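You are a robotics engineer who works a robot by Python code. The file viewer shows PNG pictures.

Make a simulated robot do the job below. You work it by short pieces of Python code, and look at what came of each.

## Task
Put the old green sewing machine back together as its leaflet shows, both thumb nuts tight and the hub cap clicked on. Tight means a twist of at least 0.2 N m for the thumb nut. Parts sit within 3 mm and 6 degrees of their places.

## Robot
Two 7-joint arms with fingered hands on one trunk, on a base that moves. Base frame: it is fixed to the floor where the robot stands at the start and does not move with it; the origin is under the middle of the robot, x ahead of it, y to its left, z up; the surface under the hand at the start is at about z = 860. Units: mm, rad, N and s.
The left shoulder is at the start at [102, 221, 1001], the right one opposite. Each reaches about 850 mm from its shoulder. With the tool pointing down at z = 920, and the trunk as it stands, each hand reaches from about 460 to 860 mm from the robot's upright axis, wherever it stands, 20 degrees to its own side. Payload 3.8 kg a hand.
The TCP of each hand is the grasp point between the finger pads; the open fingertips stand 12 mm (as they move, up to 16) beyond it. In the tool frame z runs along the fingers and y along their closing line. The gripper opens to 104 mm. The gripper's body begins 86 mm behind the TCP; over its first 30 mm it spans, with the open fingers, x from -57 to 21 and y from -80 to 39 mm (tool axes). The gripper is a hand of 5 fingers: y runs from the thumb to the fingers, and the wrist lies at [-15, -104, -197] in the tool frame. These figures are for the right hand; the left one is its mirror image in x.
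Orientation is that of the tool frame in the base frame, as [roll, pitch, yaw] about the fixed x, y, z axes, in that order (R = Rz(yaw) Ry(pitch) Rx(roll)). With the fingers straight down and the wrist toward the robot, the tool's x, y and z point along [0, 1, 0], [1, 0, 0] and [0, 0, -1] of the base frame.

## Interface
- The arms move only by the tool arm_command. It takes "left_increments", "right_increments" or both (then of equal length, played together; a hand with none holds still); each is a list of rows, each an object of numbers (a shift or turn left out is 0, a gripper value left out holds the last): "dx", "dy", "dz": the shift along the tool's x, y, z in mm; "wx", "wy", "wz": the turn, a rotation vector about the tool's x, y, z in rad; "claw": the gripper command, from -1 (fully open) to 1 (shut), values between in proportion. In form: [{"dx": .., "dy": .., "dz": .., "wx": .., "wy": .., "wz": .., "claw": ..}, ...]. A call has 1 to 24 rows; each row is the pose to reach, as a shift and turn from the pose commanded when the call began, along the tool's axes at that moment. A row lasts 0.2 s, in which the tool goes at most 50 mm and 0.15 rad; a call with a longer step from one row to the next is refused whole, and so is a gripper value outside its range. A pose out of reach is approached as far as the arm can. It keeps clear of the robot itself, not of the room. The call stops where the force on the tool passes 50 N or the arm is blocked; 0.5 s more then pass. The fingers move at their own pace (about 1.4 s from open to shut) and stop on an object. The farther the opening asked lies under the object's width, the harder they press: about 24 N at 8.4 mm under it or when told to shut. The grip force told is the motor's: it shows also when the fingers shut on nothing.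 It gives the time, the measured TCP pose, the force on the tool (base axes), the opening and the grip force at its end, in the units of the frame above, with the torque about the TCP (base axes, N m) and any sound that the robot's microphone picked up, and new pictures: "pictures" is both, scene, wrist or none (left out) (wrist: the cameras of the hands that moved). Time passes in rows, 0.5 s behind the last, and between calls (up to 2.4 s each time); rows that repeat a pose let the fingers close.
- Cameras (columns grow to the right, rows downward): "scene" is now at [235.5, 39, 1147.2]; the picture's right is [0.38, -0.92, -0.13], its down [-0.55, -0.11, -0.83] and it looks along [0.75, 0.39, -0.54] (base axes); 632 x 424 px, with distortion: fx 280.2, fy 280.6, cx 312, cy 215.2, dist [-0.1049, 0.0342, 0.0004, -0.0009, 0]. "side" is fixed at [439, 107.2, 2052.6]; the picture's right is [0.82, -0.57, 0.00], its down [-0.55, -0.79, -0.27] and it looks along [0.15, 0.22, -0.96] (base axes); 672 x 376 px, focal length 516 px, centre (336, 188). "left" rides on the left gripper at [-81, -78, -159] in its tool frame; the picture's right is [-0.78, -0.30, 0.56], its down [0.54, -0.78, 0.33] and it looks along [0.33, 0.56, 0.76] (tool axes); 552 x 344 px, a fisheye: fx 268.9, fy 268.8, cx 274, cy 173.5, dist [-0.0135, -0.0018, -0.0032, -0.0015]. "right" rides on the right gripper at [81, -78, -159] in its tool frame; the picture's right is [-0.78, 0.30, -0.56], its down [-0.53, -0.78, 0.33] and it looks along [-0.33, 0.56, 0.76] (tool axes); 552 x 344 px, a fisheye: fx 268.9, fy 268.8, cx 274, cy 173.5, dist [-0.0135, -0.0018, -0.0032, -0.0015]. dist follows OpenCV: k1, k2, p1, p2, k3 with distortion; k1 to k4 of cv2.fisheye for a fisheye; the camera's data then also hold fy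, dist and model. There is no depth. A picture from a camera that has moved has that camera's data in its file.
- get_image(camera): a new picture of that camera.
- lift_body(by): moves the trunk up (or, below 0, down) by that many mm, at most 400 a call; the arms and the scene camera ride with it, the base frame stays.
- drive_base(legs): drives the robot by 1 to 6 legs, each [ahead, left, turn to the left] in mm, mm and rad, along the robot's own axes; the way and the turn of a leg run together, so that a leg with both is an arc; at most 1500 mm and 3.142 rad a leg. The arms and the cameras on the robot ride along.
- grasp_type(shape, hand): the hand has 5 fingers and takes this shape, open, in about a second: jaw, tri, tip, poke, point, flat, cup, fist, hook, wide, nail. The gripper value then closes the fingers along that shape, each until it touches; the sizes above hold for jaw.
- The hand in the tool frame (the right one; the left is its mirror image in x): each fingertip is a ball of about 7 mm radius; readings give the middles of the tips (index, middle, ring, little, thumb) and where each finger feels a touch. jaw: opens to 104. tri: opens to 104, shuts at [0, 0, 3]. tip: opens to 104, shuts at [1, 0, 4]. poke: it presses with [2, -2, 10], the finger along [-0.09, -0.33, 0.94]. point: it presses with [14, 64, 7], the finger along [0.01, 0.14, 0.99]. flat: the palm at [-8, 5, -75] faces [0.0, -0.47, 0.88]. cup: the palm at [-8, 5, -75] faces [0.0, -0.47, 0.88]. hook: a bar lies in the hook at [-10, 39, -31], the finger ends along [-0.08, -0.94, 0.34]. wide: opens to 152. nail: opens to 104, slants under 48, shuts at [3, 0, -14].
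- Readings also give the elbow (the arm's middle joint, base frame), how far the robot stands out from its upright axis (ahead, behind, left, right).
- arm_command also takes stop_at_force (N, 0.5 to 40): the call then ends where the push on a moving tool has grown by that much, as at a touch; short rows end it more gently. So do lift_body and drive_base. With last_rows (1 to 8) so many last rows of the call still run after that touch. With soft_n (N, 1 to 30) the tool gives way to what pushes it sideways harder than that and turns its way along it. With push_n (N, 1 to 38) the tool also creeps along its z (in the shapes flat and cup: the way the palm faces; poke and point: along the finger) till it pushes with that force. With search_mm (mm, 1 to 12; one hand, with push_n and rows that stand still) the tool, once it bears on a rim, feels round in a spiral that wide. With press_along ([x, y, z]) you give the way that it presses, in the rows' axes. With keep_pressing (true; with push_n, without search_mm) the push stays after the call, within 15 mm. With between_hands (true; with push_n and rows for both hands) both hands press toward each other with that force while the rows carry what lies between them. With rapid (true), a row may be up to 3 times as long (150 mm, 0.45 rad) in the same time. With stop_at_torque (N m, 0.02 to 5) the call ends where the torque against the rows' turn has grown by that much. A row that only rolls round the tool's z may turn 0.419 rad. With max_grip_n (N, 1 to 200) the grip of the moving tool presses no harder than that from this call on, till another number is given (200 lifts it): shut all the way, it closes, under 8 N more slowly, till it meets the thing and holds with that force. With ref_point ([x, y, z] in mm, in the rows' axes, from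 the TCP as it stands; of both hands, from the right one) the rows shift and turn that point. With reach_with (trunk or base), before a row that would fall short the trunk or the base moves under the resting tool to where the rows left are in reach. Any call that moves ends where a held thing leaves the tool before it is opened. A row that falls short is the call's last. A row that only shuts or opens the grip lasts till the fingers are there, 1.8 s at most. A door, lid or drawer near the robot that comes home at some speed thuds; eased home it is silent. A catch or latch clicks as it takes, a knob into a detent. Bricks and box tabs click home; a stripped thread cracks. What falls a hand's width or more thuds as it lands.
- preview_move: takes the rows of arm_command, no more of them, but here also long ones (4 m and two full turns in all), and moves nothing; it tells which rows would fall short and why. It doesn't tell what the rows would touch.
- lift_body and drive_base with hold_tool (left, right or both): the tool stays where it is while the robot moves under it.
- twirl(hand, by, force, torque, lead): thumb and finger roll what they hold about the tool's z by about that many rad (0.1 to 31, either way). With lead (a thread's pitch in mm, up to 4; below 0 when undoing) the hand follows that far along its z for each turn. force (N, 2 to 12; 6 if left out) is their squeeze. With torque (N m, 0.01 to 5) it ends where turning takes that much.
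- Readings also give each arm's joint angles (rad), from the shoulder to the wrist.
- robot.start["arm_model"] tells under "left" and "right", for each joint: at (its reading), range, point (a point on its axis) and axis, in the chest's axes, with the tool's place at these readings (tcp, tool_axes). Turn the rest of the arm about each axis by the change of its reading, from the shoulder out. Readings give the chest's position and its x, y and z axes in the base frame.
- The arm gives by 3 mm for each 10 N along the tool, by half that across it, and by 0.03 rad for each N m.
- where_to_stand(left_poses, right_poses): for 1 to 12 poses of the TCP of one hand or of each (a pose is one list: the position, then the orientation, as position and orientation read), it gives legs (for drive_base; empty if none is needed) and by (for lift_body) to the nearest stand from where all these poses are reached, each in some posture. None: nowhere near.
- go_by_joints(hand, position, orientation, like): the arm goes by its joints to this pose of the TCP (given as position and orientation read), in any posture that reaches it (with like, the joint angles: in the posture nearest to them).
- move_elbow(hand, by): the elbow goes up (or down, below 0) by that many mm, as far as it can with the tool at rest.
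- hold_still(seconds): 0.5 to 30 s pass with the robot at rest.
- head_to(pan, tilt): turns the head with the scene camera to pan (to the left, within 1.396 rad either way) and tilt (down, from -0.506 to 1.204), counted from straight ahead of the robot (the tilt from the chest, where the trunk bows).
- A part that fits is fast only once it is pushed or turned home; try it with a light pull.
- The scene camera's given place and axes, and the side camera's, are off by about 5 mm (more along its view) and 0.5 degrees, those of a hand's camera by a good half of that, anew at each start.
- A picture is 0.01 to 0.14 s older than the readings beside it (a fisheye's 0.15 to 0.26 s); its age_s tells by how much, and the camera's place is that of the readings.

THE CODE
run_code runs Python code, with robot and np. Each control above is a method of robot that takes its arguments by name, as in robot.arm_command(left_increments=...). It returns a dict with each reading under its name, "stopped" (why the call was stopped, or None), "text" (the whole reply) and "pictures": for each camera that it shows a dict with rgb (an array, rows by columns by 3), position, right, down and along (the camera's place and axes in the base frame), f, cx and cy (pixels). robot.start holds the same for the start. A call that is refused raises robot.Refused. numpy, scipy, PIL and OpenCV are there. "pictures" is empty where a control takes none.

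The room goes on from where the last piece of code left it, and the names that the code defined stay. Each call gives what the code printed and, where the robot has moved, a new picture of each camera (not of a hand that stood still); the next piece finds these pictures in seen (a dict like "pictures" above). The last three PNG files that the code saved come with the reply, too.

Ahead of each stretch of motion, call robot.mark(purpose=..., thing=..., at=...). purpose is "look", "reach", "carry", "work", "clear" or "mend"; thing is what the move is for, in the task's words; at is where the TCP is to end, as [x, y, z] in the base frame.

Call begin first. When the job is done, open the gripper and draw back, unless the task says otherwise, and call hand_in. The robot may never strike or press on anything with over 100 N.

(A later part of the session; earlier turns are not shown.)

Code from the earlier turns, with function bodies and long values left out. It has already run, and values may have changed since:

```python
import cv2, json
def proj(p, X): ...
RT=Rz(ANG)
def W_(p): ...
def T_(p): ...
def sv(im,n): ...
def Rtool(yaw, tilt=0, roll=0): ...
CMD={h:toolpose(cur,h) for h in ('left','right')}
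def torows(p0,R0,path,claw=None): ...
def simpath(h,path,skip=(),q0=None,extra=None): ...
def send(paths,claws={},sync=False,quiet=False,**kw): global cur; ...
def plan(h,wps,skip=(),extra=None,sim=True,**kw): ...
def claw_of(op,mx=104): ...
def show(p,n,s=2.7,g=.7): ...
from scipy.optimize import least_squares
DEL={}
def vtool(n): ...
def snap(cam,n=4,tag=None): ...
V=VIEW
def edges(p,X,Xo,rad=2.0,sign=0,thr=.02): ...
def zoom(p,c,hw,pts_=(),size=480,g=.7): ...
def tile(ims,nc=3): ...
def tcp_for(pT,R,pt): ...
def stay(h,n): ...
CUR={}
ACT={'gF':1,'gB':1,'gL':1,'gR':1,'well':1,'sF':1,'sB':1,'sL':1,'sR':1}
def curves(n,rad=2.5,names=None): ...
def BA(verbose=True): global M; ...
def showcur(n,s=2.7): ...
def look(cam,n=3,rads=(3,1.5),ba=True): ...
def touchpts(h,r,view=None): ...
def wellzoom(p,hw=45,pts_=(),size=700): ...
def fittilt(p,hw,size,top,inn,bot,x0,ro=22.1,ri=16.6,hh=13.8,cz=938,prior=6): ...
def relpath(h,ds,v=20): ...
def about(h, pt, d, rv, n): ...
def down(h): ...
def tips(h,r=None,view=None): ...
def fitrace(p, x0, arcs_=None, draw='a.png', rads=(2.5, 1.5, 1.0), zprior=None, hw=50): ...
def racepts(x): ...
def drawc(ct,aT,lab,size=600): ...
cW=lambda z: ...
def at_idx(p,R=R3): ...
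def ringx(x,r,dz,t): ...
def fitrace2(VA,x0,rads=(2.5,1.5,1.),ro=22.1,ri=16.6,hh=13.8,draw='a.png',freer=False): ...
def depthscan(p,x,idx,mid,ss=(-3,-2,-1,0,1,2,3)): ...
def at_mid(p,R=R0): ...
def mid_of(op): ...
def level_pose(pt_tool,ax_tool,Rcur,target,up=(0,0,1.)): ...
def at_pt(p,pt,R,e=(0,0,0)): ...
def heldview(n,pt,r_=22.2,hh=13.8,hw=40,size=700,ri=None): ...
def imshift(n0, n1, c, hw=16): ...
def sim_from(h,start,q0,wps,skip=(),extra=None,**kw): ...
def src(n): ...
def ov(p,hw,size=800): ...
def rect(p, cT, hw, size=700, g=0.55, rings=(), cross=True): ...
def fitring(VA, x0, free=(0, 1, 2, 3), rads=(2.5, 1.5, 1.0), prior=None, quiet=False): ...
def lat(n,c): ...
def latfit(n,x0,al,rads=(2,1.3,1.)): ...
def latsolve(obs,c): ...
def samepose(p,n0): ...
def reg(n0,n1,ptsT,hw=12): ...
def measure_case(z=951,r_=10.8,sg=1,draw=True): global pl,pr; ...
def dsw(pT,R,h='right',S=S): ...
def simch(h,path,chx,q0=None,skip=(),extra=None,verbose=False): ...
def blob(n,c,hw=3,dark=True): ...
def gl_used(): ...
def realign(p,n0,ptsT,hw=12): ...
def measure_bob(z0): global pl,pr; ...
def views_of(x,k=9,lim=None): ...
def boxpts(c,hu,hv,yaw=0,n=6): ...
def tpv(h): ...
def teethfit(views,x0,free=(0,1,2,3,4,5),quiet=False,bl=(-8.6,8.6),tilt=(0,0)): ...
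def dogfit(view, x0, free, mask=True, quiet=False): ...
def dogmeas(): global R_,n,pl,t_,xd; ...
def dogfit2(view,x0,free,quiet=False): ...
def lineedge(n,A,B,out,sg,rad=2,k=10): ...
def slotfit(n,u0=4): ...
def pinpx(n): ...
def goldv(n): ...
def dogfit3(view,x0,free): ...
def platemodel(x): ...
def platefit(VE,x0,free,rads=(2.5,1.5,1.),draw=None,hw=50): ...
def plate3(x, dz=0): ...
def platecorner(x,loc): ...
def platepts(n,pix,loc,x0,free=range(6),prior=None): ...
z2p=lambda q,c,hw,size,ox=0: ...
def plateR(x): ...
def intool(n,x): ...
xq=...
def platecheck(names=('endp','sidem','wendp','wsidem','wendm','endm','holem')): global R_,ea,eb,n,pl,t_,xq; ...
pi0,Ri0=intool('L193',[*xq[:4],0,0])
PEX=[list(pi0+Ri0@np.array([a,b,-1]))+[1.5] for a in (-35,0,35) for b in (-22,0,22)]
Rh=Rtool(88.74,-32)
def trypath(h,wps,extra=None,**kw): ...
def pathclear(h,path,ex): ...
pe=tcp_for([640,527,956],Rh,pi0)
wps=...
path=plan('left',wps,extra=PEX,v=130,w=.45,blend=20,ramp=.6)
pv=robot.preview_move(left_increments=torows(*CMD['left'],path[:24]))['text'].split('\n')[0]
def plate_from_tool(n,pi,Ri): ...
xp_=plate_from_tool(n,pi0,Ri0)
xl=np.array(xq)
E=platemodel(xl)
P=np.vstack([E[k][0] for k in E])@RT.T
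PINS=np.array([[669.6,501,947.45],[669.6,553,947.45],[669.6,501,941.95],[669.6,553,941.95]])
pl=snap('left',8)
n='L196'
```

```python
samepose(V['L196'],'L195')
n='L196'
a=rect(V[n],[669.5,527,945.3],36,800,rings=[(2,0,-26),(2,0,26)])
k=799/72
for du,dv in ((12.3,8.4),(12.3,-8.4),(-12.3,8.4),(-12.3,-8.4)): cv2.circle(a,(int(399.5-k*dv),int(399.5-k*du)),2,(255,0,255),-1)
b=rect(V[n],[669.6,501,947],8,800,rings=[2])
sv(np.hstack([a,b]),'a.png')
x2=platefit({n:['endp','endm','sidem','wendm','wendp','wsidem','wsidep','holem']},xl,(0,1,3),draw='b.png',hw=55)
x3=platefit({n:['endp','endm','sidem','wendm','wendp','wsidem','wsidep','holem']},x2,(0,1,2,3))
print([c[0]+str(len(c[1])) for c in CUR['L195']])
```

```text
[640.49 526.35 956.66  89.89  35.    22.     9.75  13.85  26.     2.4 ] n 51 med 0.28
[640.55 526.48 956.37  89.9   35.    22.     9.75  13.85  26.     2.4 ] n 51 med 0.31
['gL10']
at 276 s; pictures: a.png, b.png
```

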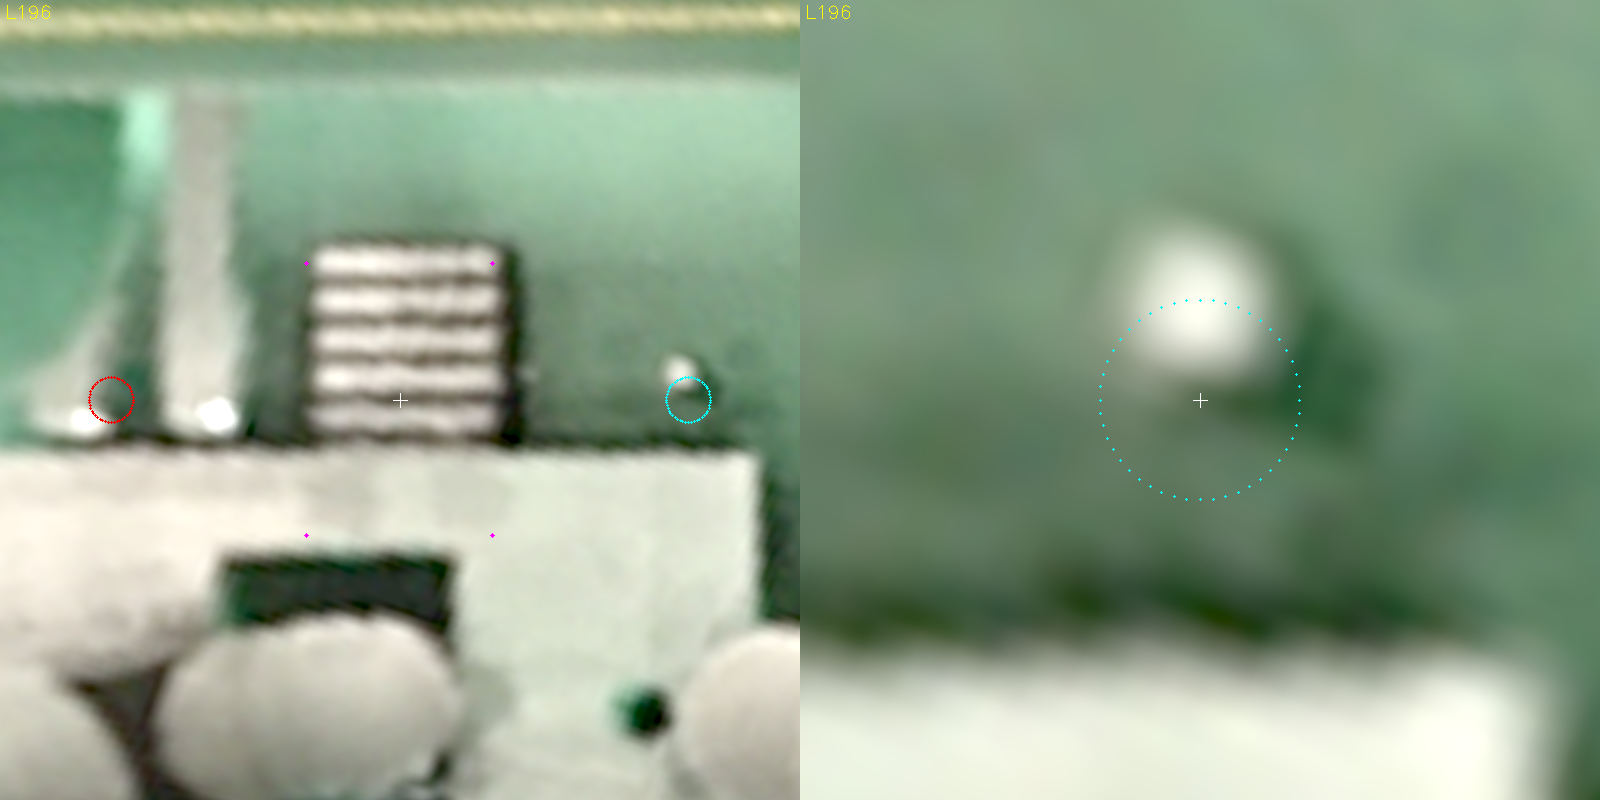

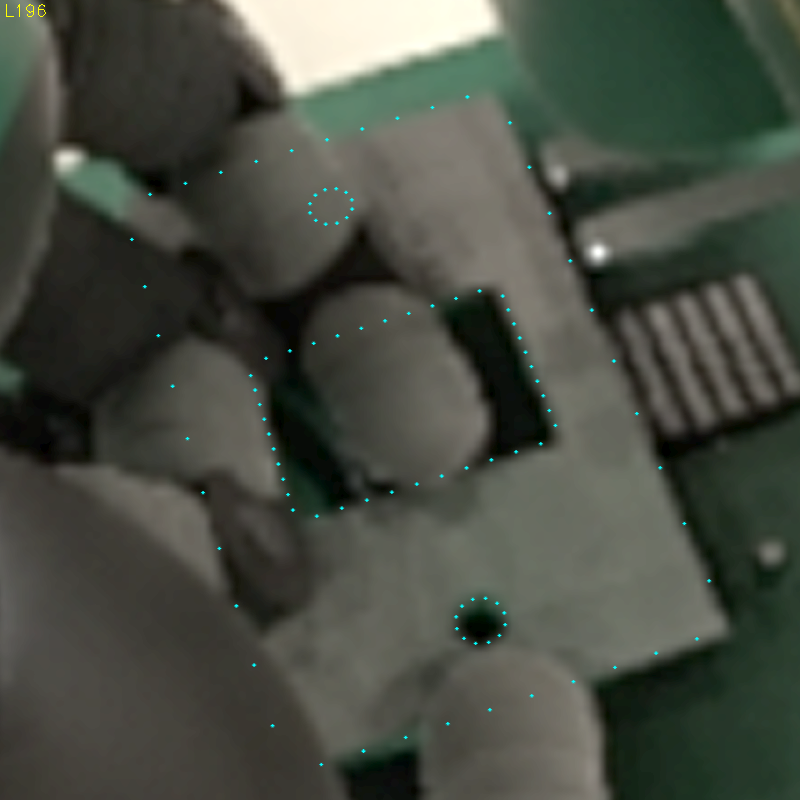

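```python
path=relpath('left',[(7,0,-4.3),(14.5,0,-5),(14.5,0,-8.3)],v=15)
simpath('left',path)
robot.mark(purpose='carry',thing='needle plate',at=path[-1][0].tolist())
r=send({'left':path},stop_at_force=3)
if not r['stopped']: CMD['left']=path[-1]
pl=look('left',6); n=pl['name']
print(plate_from_tool(n,pi0,Ri0))
sv(zoom(pl,proj(V[n],W_([655,527,950])),60,[PINS@RT.T],1000,g=.6),'a.png')
```

```text
sim left rows 8 ik True hand (1.2, 'foot', 15, 6) arm (102.1, 'pillar', 11, 6) jmargin 0.18 elbow [ 288.  608. 1043.] q [ 0.25  0.14 -1.01  1.83 -0.57 -1.8   2.23]
left t=278.5 T [657.93 504.73 942.2 ] yaw 88.6 z [ 0.53 -0.01 -0.85] F [-0.52  0.43  0.3 ] Tq [ 0.   -0.03 -0.03] open 18.9 grip 4.1 stop: None | cmd-meas [ 1.31 -0.48 -2.32] 0.24
    {'left_touch': [[2.2, 12.6, -7.7], None, None, None, [2.1, -12.8, -7.3]], "left joints allow a turn about the tool's z of": [6.283, -0.873]}
view L197
 tcp [659.69 504.89 940.48] cmd-act [-0.44 -0.64 -0.59] tilt [526.6  -12.14] pts 1 crv 11
[655.01 527.64 948.32  89.98   0.14   0.02]
at 278 s; pictures: scene, left, side, a.png
```

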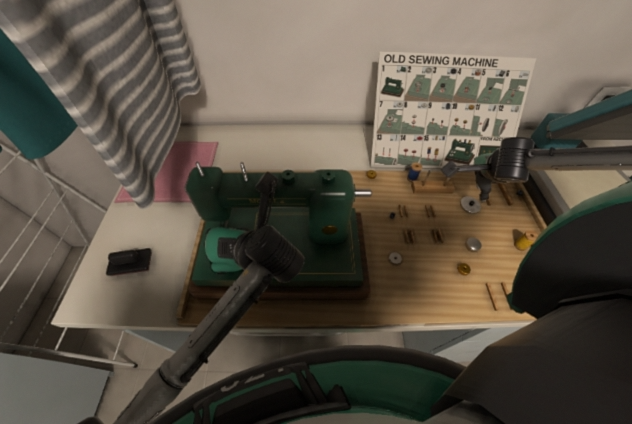

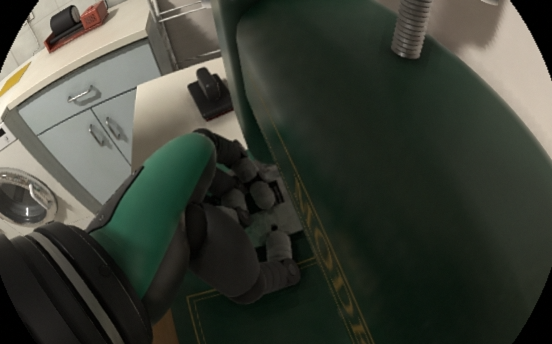

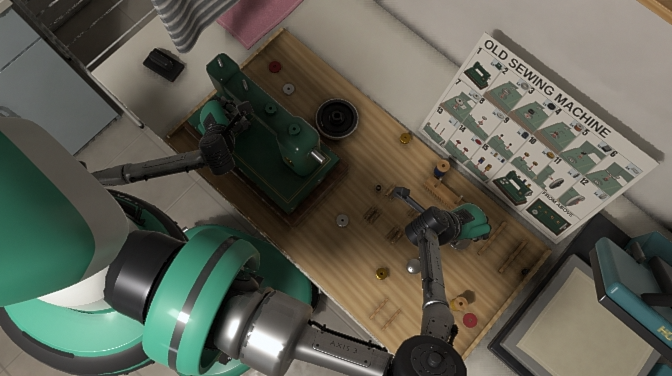

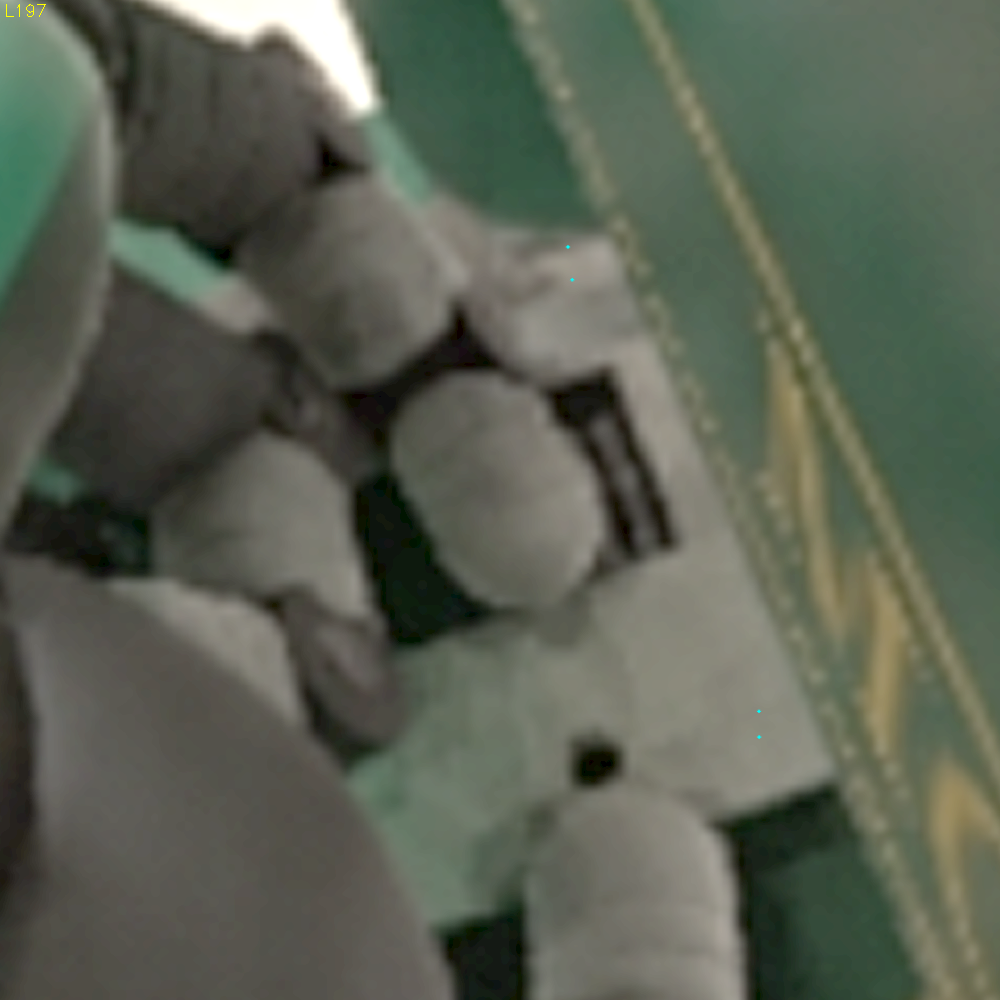

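```python
def plateE(x):
    E=platemodel([0,0,0,0,35,22,9.75,13.85,26,2.4]); o0=platecorner(x,[[0,0,0]])
    return {k:(platecorner(x,X),platecorner(x,o)-o0) for k,(X,o) in E.items()}
def platefit6(VE,x0,free,rads=(2.5,1.5,1.),draw=None,hw=55,prior=None):
    x=np.array(x0,float); free=list(free)
    for rad in rads:
        D=[]; E=plateE(x)
        for n,names in VE.items():
            for k in names:
                sel=np.ones(len(E[k if isinstance(k,str) else k[0]][0]),bool)
                if not isinstance(k,str): sel[:]=False; sel[list(k[1])]=True; k=k[0]
                X,o=E[k]; uv,nr,ok=edges(V[n],X@RT.T,(X+o)@RT.T,rad,0,.05); ok&=sel; D.append((n,k,ok,uv[ok],nr[ok]))
        def f(y):
            xx=x.copy(); xx[free]=y; E=plateE(xx); e=np.concatenate([((proj(V[n],E[k][0][ok]@RT.T)-uv)*nr).sum(1) for n,k,ok,uv,nr in D if ok.any()])
            return np.r_[e,[(xx[i]-x0[i])/s*.25 for i,s in (prior or {}).items()]]
        so=least_squares(f,x[free],loss='soft_l1',f_scale=.25); x[free]=so.x
    print(x.round(2),'n',len(so.fun),'med %.2f'%np.median(np.abs(so.fun)))
    if draw: E=plateE(x); P=np.vstack([E[k][0] for k in E])@RT.T; sv(tile([zoom(V[n],proj(V[n],W_(x[:3])),hw,[P,PINS@RT.T],900,.6) for n in VE],2),draw)
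    return x
x6=plate_from_tool('L197',pi0,Ri0); x6[4]=-6
x6=platefit6({'L197':[('endm',[0,1,2,6,7,8]),('wendm',[0,1,2,7,8]),'wsidem',('wendp',[0,1]),'holem']},x6,(0,1,3,4),draw='a.png')
a=rect(V['L197'],[662,527,945.3],20,800); sv(a,'b.png')
```

```text
[654.65 526.95 948.32  90.33  -6.48   0.02] n 29 med 0.15
at 278 s; pictures: a.png, b.png
```

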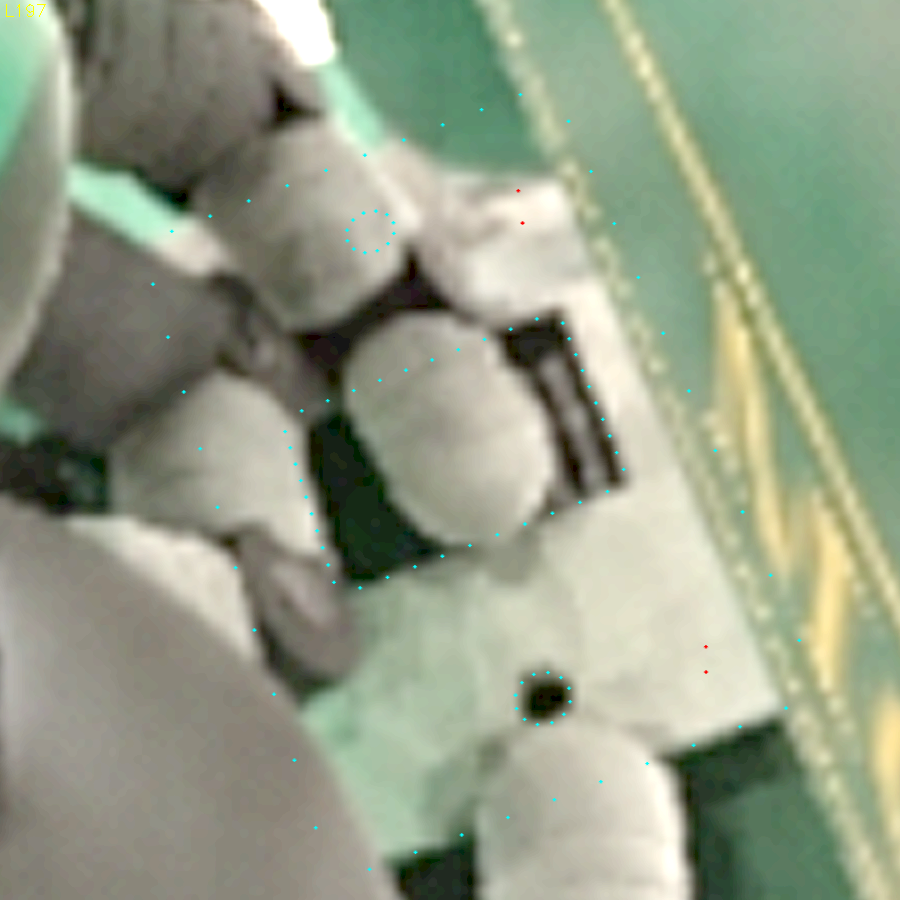

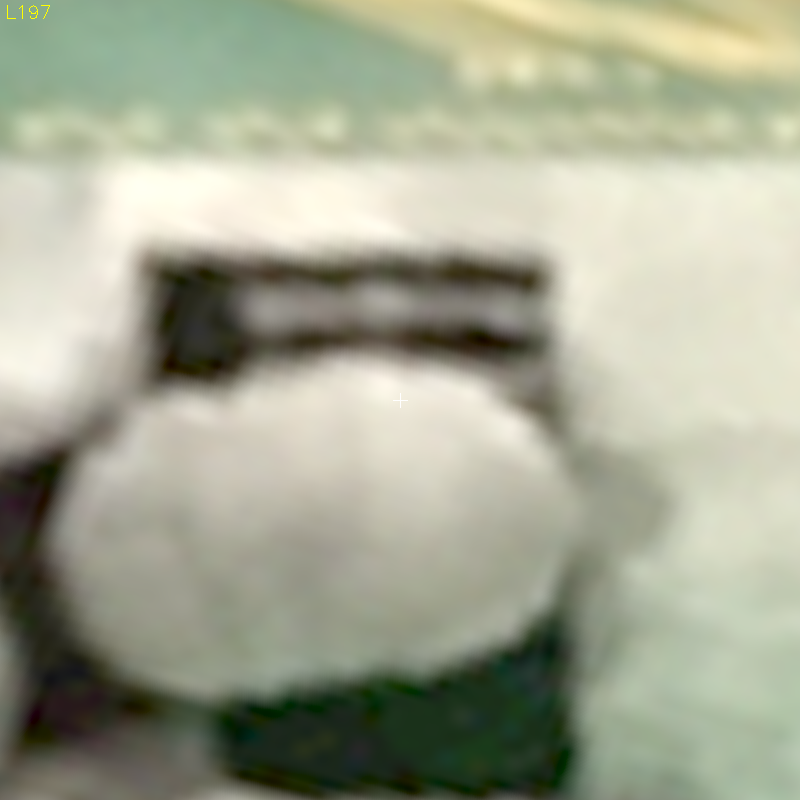

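```python
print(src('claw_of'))
t_,R_=vtool('L197'); e_=T_(CMD['left'][0]-t_); print(e_,tips('left',view='L197')[[0,4]])
Rq=Rtool(90,-28)
mid=np.array([-2.6,-1.0,-14.0])   # between the two tip centres, nail shape
def tipmid(p,R): return tcp_for(p,R,mid)+e_
p0=T_(CMD['left'][0])
wps=[(p0+[-5,0,3.5],Rh),(p0+[-16,6,7],Rtool(89.3,-31)),(tipmid([624.5,527,956],Rq),Rq),(tipmid([624.5,527,950.9],Rq),Rq)]
path=plan('left',wps,v=45,w=.3,blend=4,ramp=.3)
simpath('left',[(W_(tipmid([644,527,950.6],Rq)),Rq)])
```

```text
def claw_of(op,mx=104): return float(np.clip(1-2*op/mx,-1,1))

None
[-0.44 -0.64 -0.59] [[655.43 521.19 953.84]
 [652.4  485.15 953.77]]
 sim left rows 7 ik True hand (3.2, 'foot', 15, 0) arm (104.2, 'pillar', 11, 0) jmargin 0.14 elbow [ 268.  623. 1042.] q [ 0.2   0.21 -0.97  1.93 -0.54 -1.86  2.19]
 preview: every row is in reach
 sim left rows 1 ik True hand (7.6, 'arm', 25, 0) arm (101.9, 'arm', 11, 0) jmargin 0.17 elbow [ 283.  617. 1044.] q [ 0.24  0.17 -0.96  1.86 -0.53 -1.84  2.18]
at 278 s; pictures: scene, side
```

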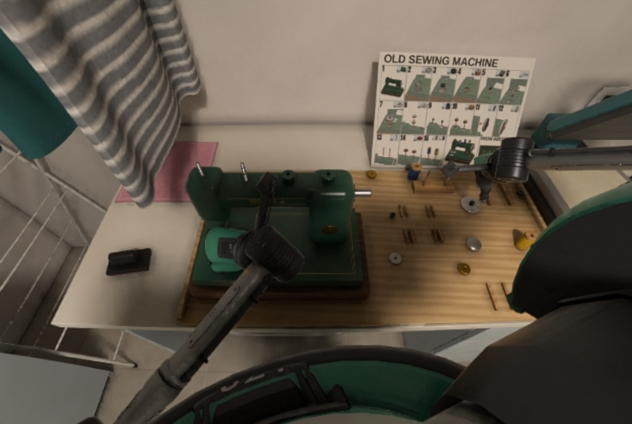

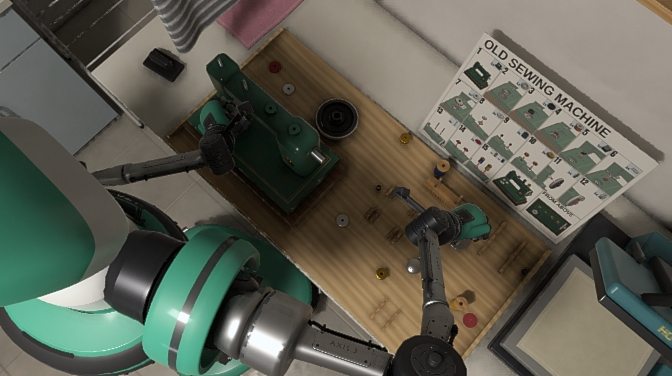

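```python
robot.mark(purpose='work',thing='needle plate',at=path[-1][0].tolist())
r=send({'left':stay('left',2)+path},{'left':claw_of(26)})
if not r['stopped']: CMD['left']=path[-1]
pl=look('left',6); n=pl['name']; print(tips('left',view=n)[[0,4]])
x6=platefit6({n:['endm','wendm','wsidem','wendp','wsidep','sidem','sidep','holem']},x6,(0,1,3,4),rads=(4,2.5,1.5,1),draw='a.png',hw=65)
```

```text
left t=281.2 T [627.79 527.78 938.7 ] yaw 90.0 z [ 0.47  0.   -0.88] F [-0.28 -0.35  0.7 ] Tq [ 0.02 -0.01  0.03] open 26.0 grip 0.0 stop: None | cmd-meas [ 0.54 -0.42 -1.98] 0.1
    {"left joints allow a turn about the tool's z of": [3.142, -0.524]}
view L198
 tcp [627.62 527.49 938.73] cmd-act [ 0.71 -0.13 -2.01] tilt [467.08  -0.03] pts 1 crv 33
[[622.87 547.59 951.38]
 [622.84 507.29 952.27]]
[653.   526.51 948.32  92.    -4.14   0.02] n 74 med 0.22
at 281 s; pictures: scene, left, side, a.png
```

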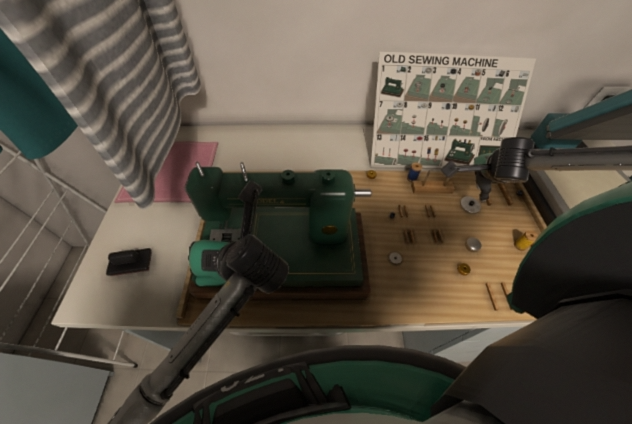

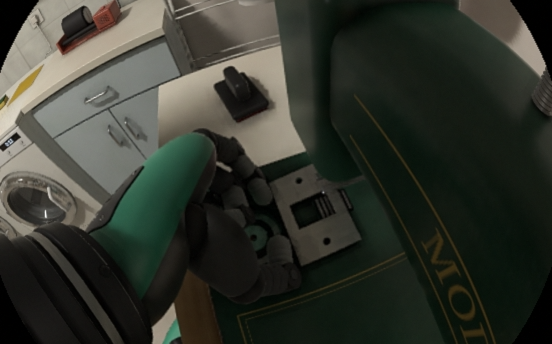

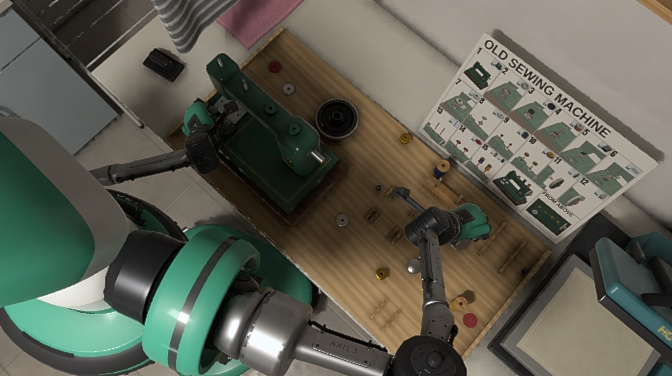

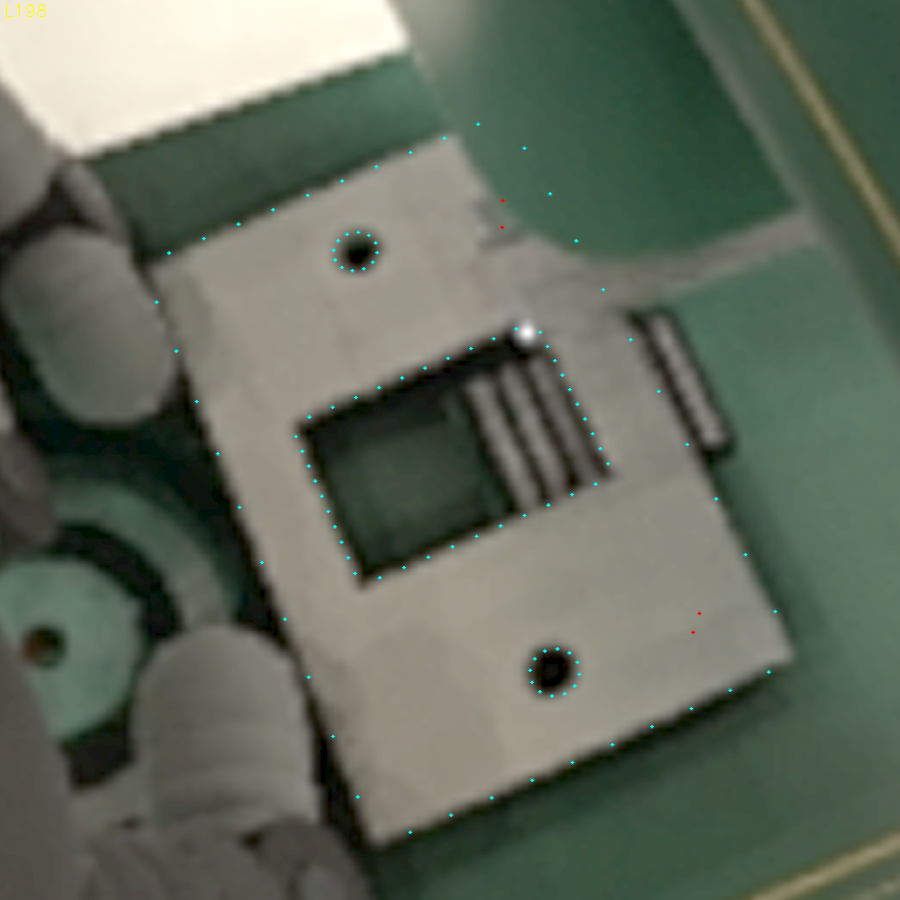

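```python
EN=[('endm',range(10)),('endp',[2,3,4,5,6,7,8,9]),'wendm',('wsidem',range(8)),('wendp',range(1,10)),'wsidep',('sidem',[0,1,2,3]),'sidep','holem','holep']
y=platefit6({n:EN},x6,range(6),rads=(1.5,1))
y=platefit6({n:EN},x6,(0,1,2,3,4),rads=(1.5,1))
x7=np.array([653,527,947.4,91,-8.1,0]); x7=platefit6({n:EN},x7,(0,1,3),rads=(2.5,1.5,1),draw='a.png',hw=65)
a=rect(V[n],[669.5,527,945.3],20,800); k=799/40
for i in range(-3,4):
    for dv in (8.4,-8.4): cv2.circle(a,(int(399.5-k*dv),int(399.5-k*3.52*i)),2,(255,0,255),-1)
sv(np.hstack([a,rect(V[n],[650,527,947.4],45,800)]),'b.png')
```

```text
[652.96 526.54 948.3   91.97  -5.25   0.11] n 86 med 0.24
[652.94 526.51 948.39  91.95  -5.21   0.02] n 86 med 0.24
[653.22 526.94 947.4   91.11  -8.1    0.  ] n 85 med 0.28
at 281 s; pictures: a.png, b.png
```

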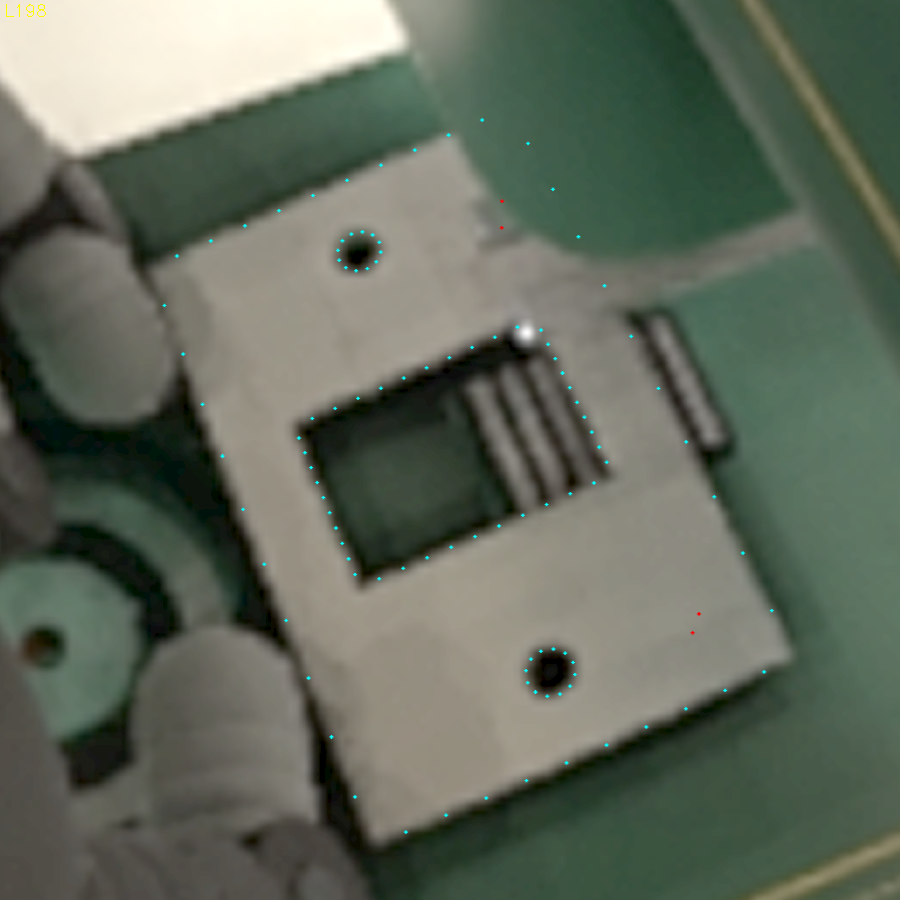

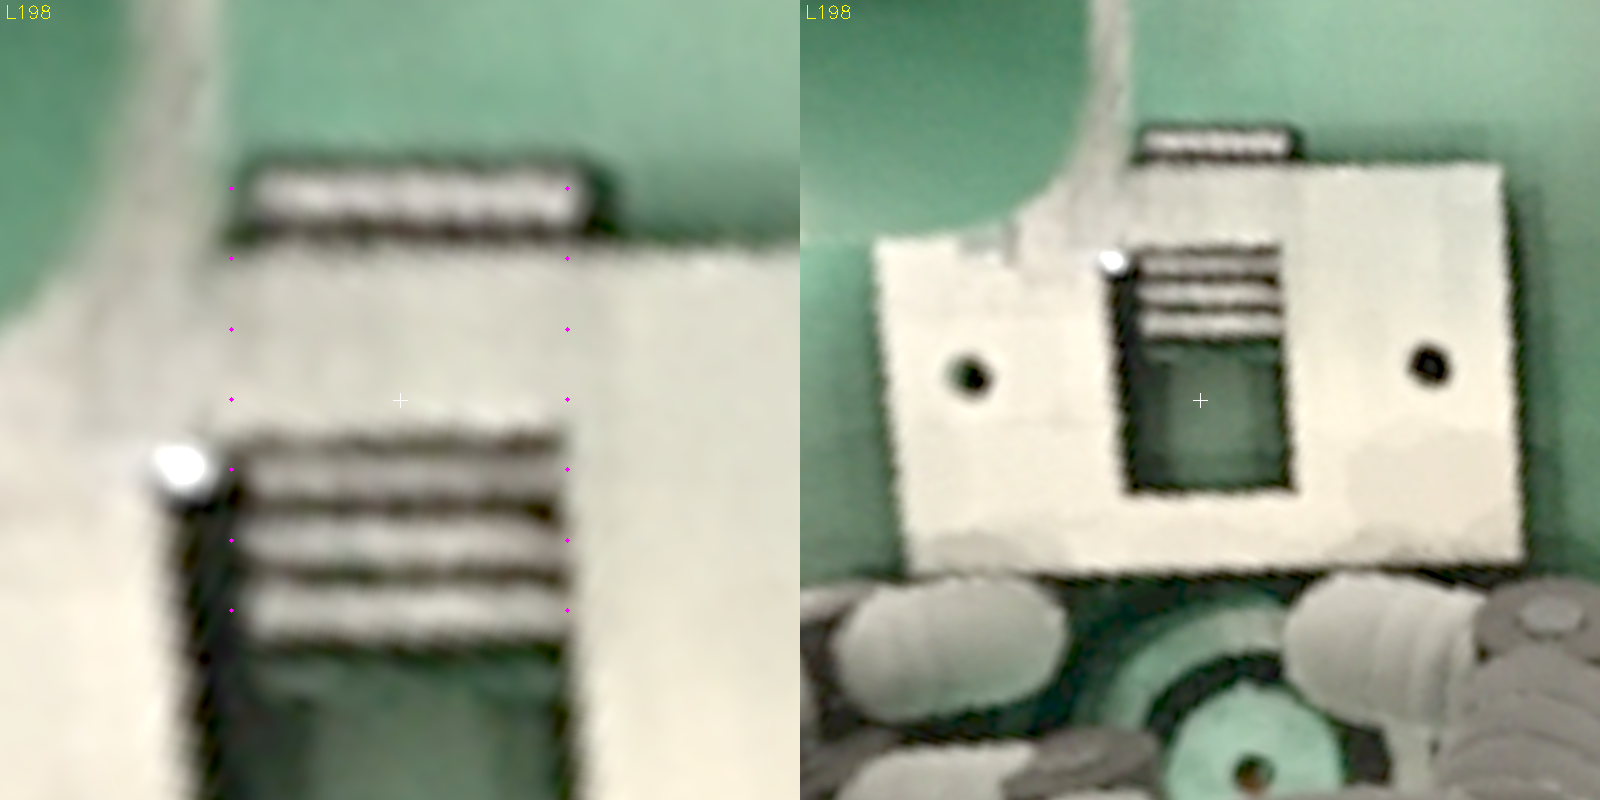

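```python
path=relpath('left',[(3,0,-.3),(14.5,-.6,-.3)],v=12)
robot.mark(purpose='work',thing='needle plate',at=path[-1][0].tolist())
r=send({'left':path},stop_at_force=4)
if not r['stopped']: CMD['left']=path[-1]
pl=look('left',6); n=pl['name']; print(tips('left',view=n)[[0,4]])
x8=np.array([664,526.5,948.5,90,-11,0]); x8=platefit6({n:['endm',('endp',range(5,10)),'wendm',('wendp',range(4,10)),'wsidep','sidep','holem','holep']},x8,(0,1,3),rads=(4,2.5,1.5,1),draw='a.png',hw=65)
a=rect(V[n],[669.5,527,945.3],20,800); k=799/40
for i in range(-3,4):
    for dv in (8.4,-8.4): cv2.circle(a,(int(399.5-k*dv),int(399.5-k*3.52*i)),2,(255,0,255),-1)
sv(np.hstack([a,rect(V[n],[660,527,947.4],45,800)]),'b.png')
```

```text
left t=283.1 T [641.69 526.67 936.8 ] yaw 90.0 z [ 0.47  0.   -0.88] F [-0.78 -0.74  0.1 ] Tq [0.02 0.01 0.  ] open 26.2 grip 0.1 stop: None | cmd-meas [ 1.14  0.09 -0.38] 0.1
    {'left_touch': [[-3.3, 17.7, -7.4], None, None, None, None], "left joints allow a turn about the tool's z of": [3.142, -0.698]}
view L199
 tcp [641.59 527.18 937.88] cmd-act [ 1.24 -0.42 -1.45] tilt [467.33   0.07] pts 1 crv 27
[[636.62 547.88 951.99]
 [636.81 506.98 951.41]]
[662.9  526.02 948.5   88.77 -11.     0.  ] n 56 med 0.30
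at 283 s; pictures: scene, left, side, a.png, b.png
```

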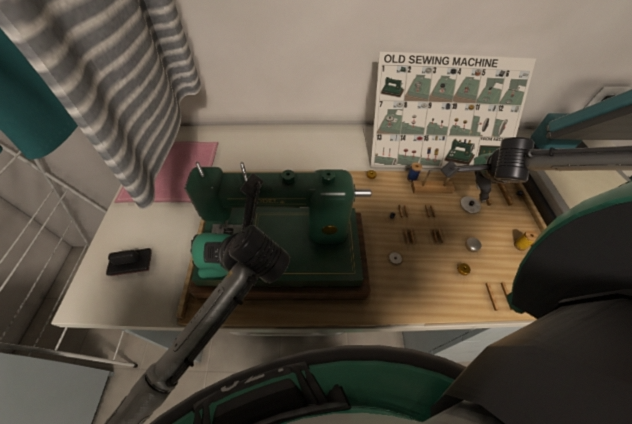

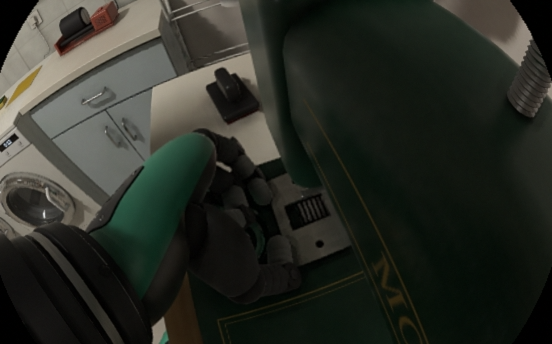

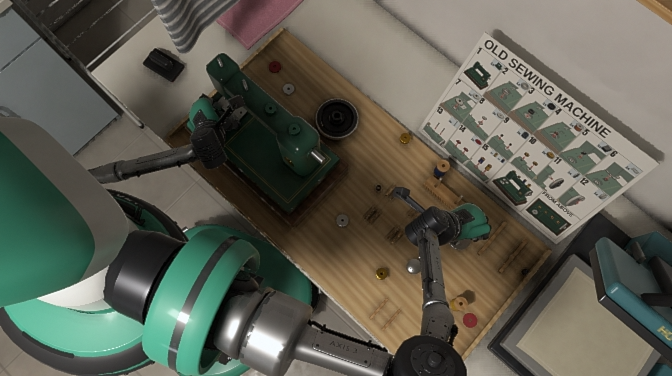

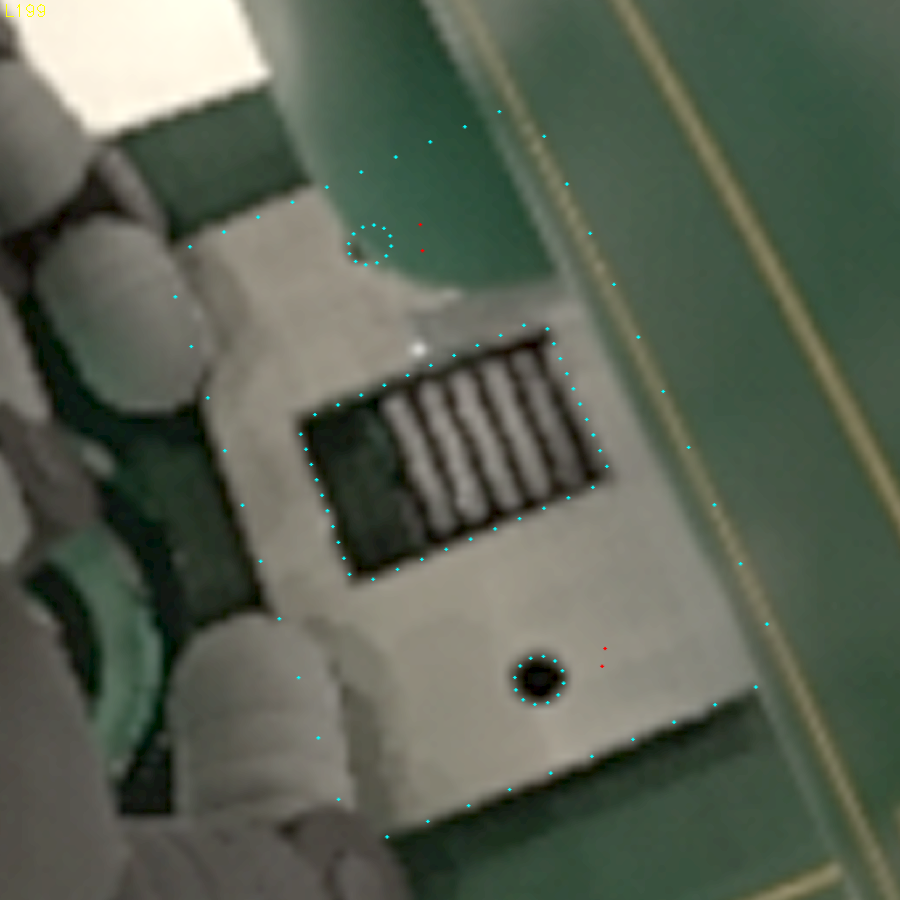

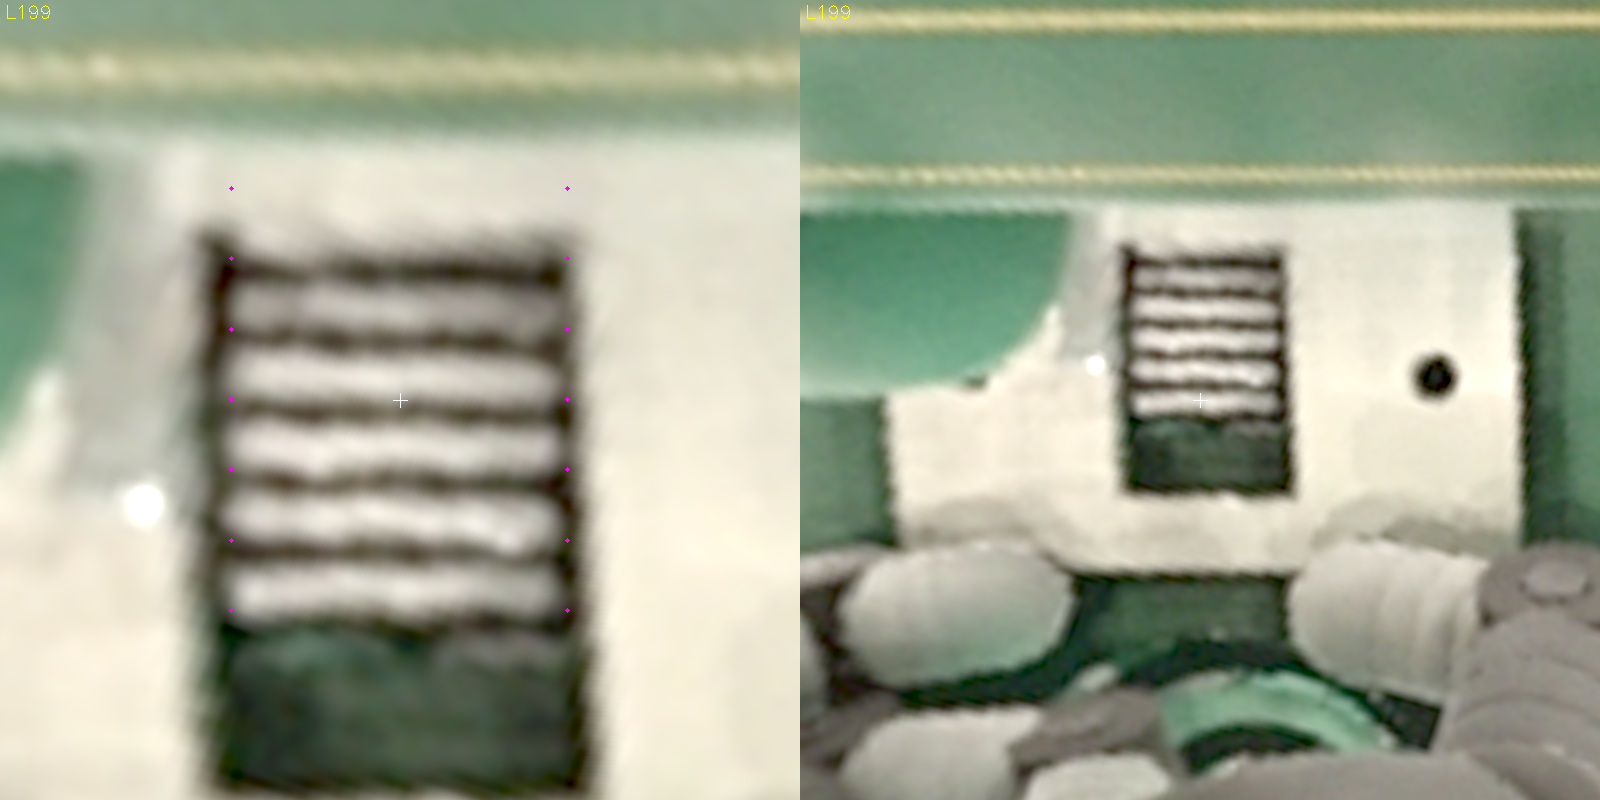

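```python
EN=[('endm',range(1,10)),('endp',range(6,10)),'wendm',('wendp',range(7,10)),'wsidep',('wsidem',range(0,7)),('sidep',[4,5,6]),'holem']
for fr in ((0,1,3,4),(0,1,2,3,4),(0,1,2,3,4,5)): y=platefit6({n:EN},x8,fr,rads=(2,1.5,1),draw='a.png',hw=50)
for z,tl in ((946.3,-5.3),(947,-7),(947.7,-9)):
    y0=x8.copy(); y0[2]=z; y0[4]=tl; platefit6({n:EN},y0,(0,1,3),rads=(2,1.5,1))
```

```text
[662.86 526.04 948.5   89.3   -5.99   0.  ] n 50 med 0.42
[662.88 526.57 945.86  89.98   3.26   0.  ] n 49 med 0.33
[662.97 528.29 943.43  91.19  -8.02   5.82] n 54 med 0.27
[662.85 526.78 946.3   89.81  -5.3    0.  ] n 50 med 0.49
[662.98 526.63 947.    89.51  -7.     0.  ] n 43 med 0.34
[662.91 526.39 947.7   89.37  -9.     0.  ] n 44 med 0.28
at 283 s; pictures: a.png
```

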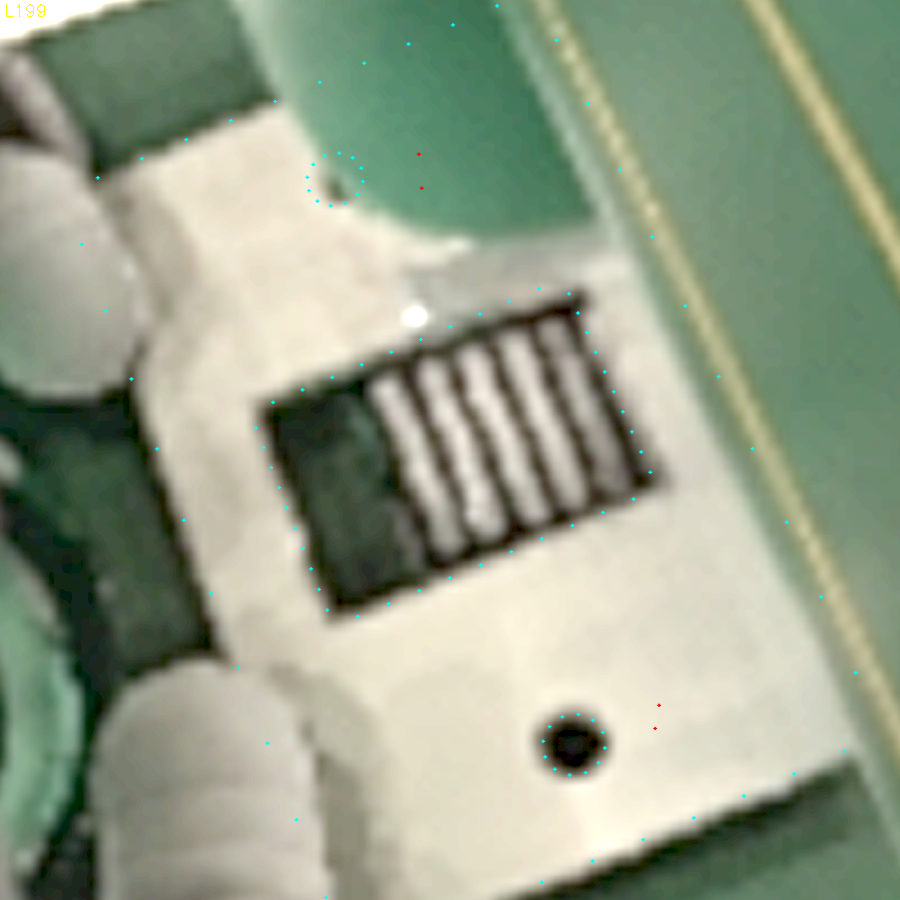

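```python
p0=T_(CMD['left'][0]); Rq2=Rtool(90.5,-28)
path=plan('left',[(p0+[4.5,.5,0],Rq2),(p0+[8.0,.5,0],Rq2)],v=7,w=.1,blend=1,ramp=.2)
robot.mark(purpose='work',thing='needle plate',at=path[-1][0].tolist())
r=send({'left':path},stop_at_force=3)
if not r['stopped']: CMD['left']=path[-1]
print([l for l in r['text'].split('\n') if 'sound' in l or 'hear' in l])
pl=look('left',6); n=pl['name']; print(tips('left',view=n)[[0,4]])
a=rect(V[n],[669.5,527,945.3],20,800); k=799/40
for i in range(-3,4):
    for dv in (8.4,-8.4): cv2.circle(a,(int(399.5-k*dv),int(399.5-k*3.52*i)),2,(255,0,255),-1)
sv(np.hstack([a,rect(V[n],[660,527,944.3],45,800)]),'b.png')
```

```text
sim left rows 7 ik True hand (6.6, 'arm', 25, 6) arm (98.1, 'arm', 11, 6) jmargin 0.16 elbow [ 286.  615. 1044.] q [ 0.24  0.16 -0.96  1.85 -0.53 -1.84  2.18]
 preview: every row is in reach
left t=284.9 T [648.95 528.82 937.2 ] yaw 90.6 z [ 0.47  0.01 -0.88] F [-2.19 -0.63  2.6 ] Tq [0.03 0.   0.01] open 26.1 grip 0.0 stop: None | cmd-meas [ 1.88 -1.56 -0.78] 0.11
    {'left_touch': [[-1.5, 19.7, -7.0], None, None, None, [-2.6, -20.9, -7.4]], "left joints allow a turn about the tool's z of": [6.283, -0.698]}
[]
view L200
 tcp [650.17 528.9  937.63] cmd-act [ 0.66 -1.64 -1.21] tilt [467.66   5.19] pts 1 crv 19
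[[644.99 549.54 951.76]
 [645.58 508.65 951.15]]
at 285 s; pictures: scene, left, side, b.png
```

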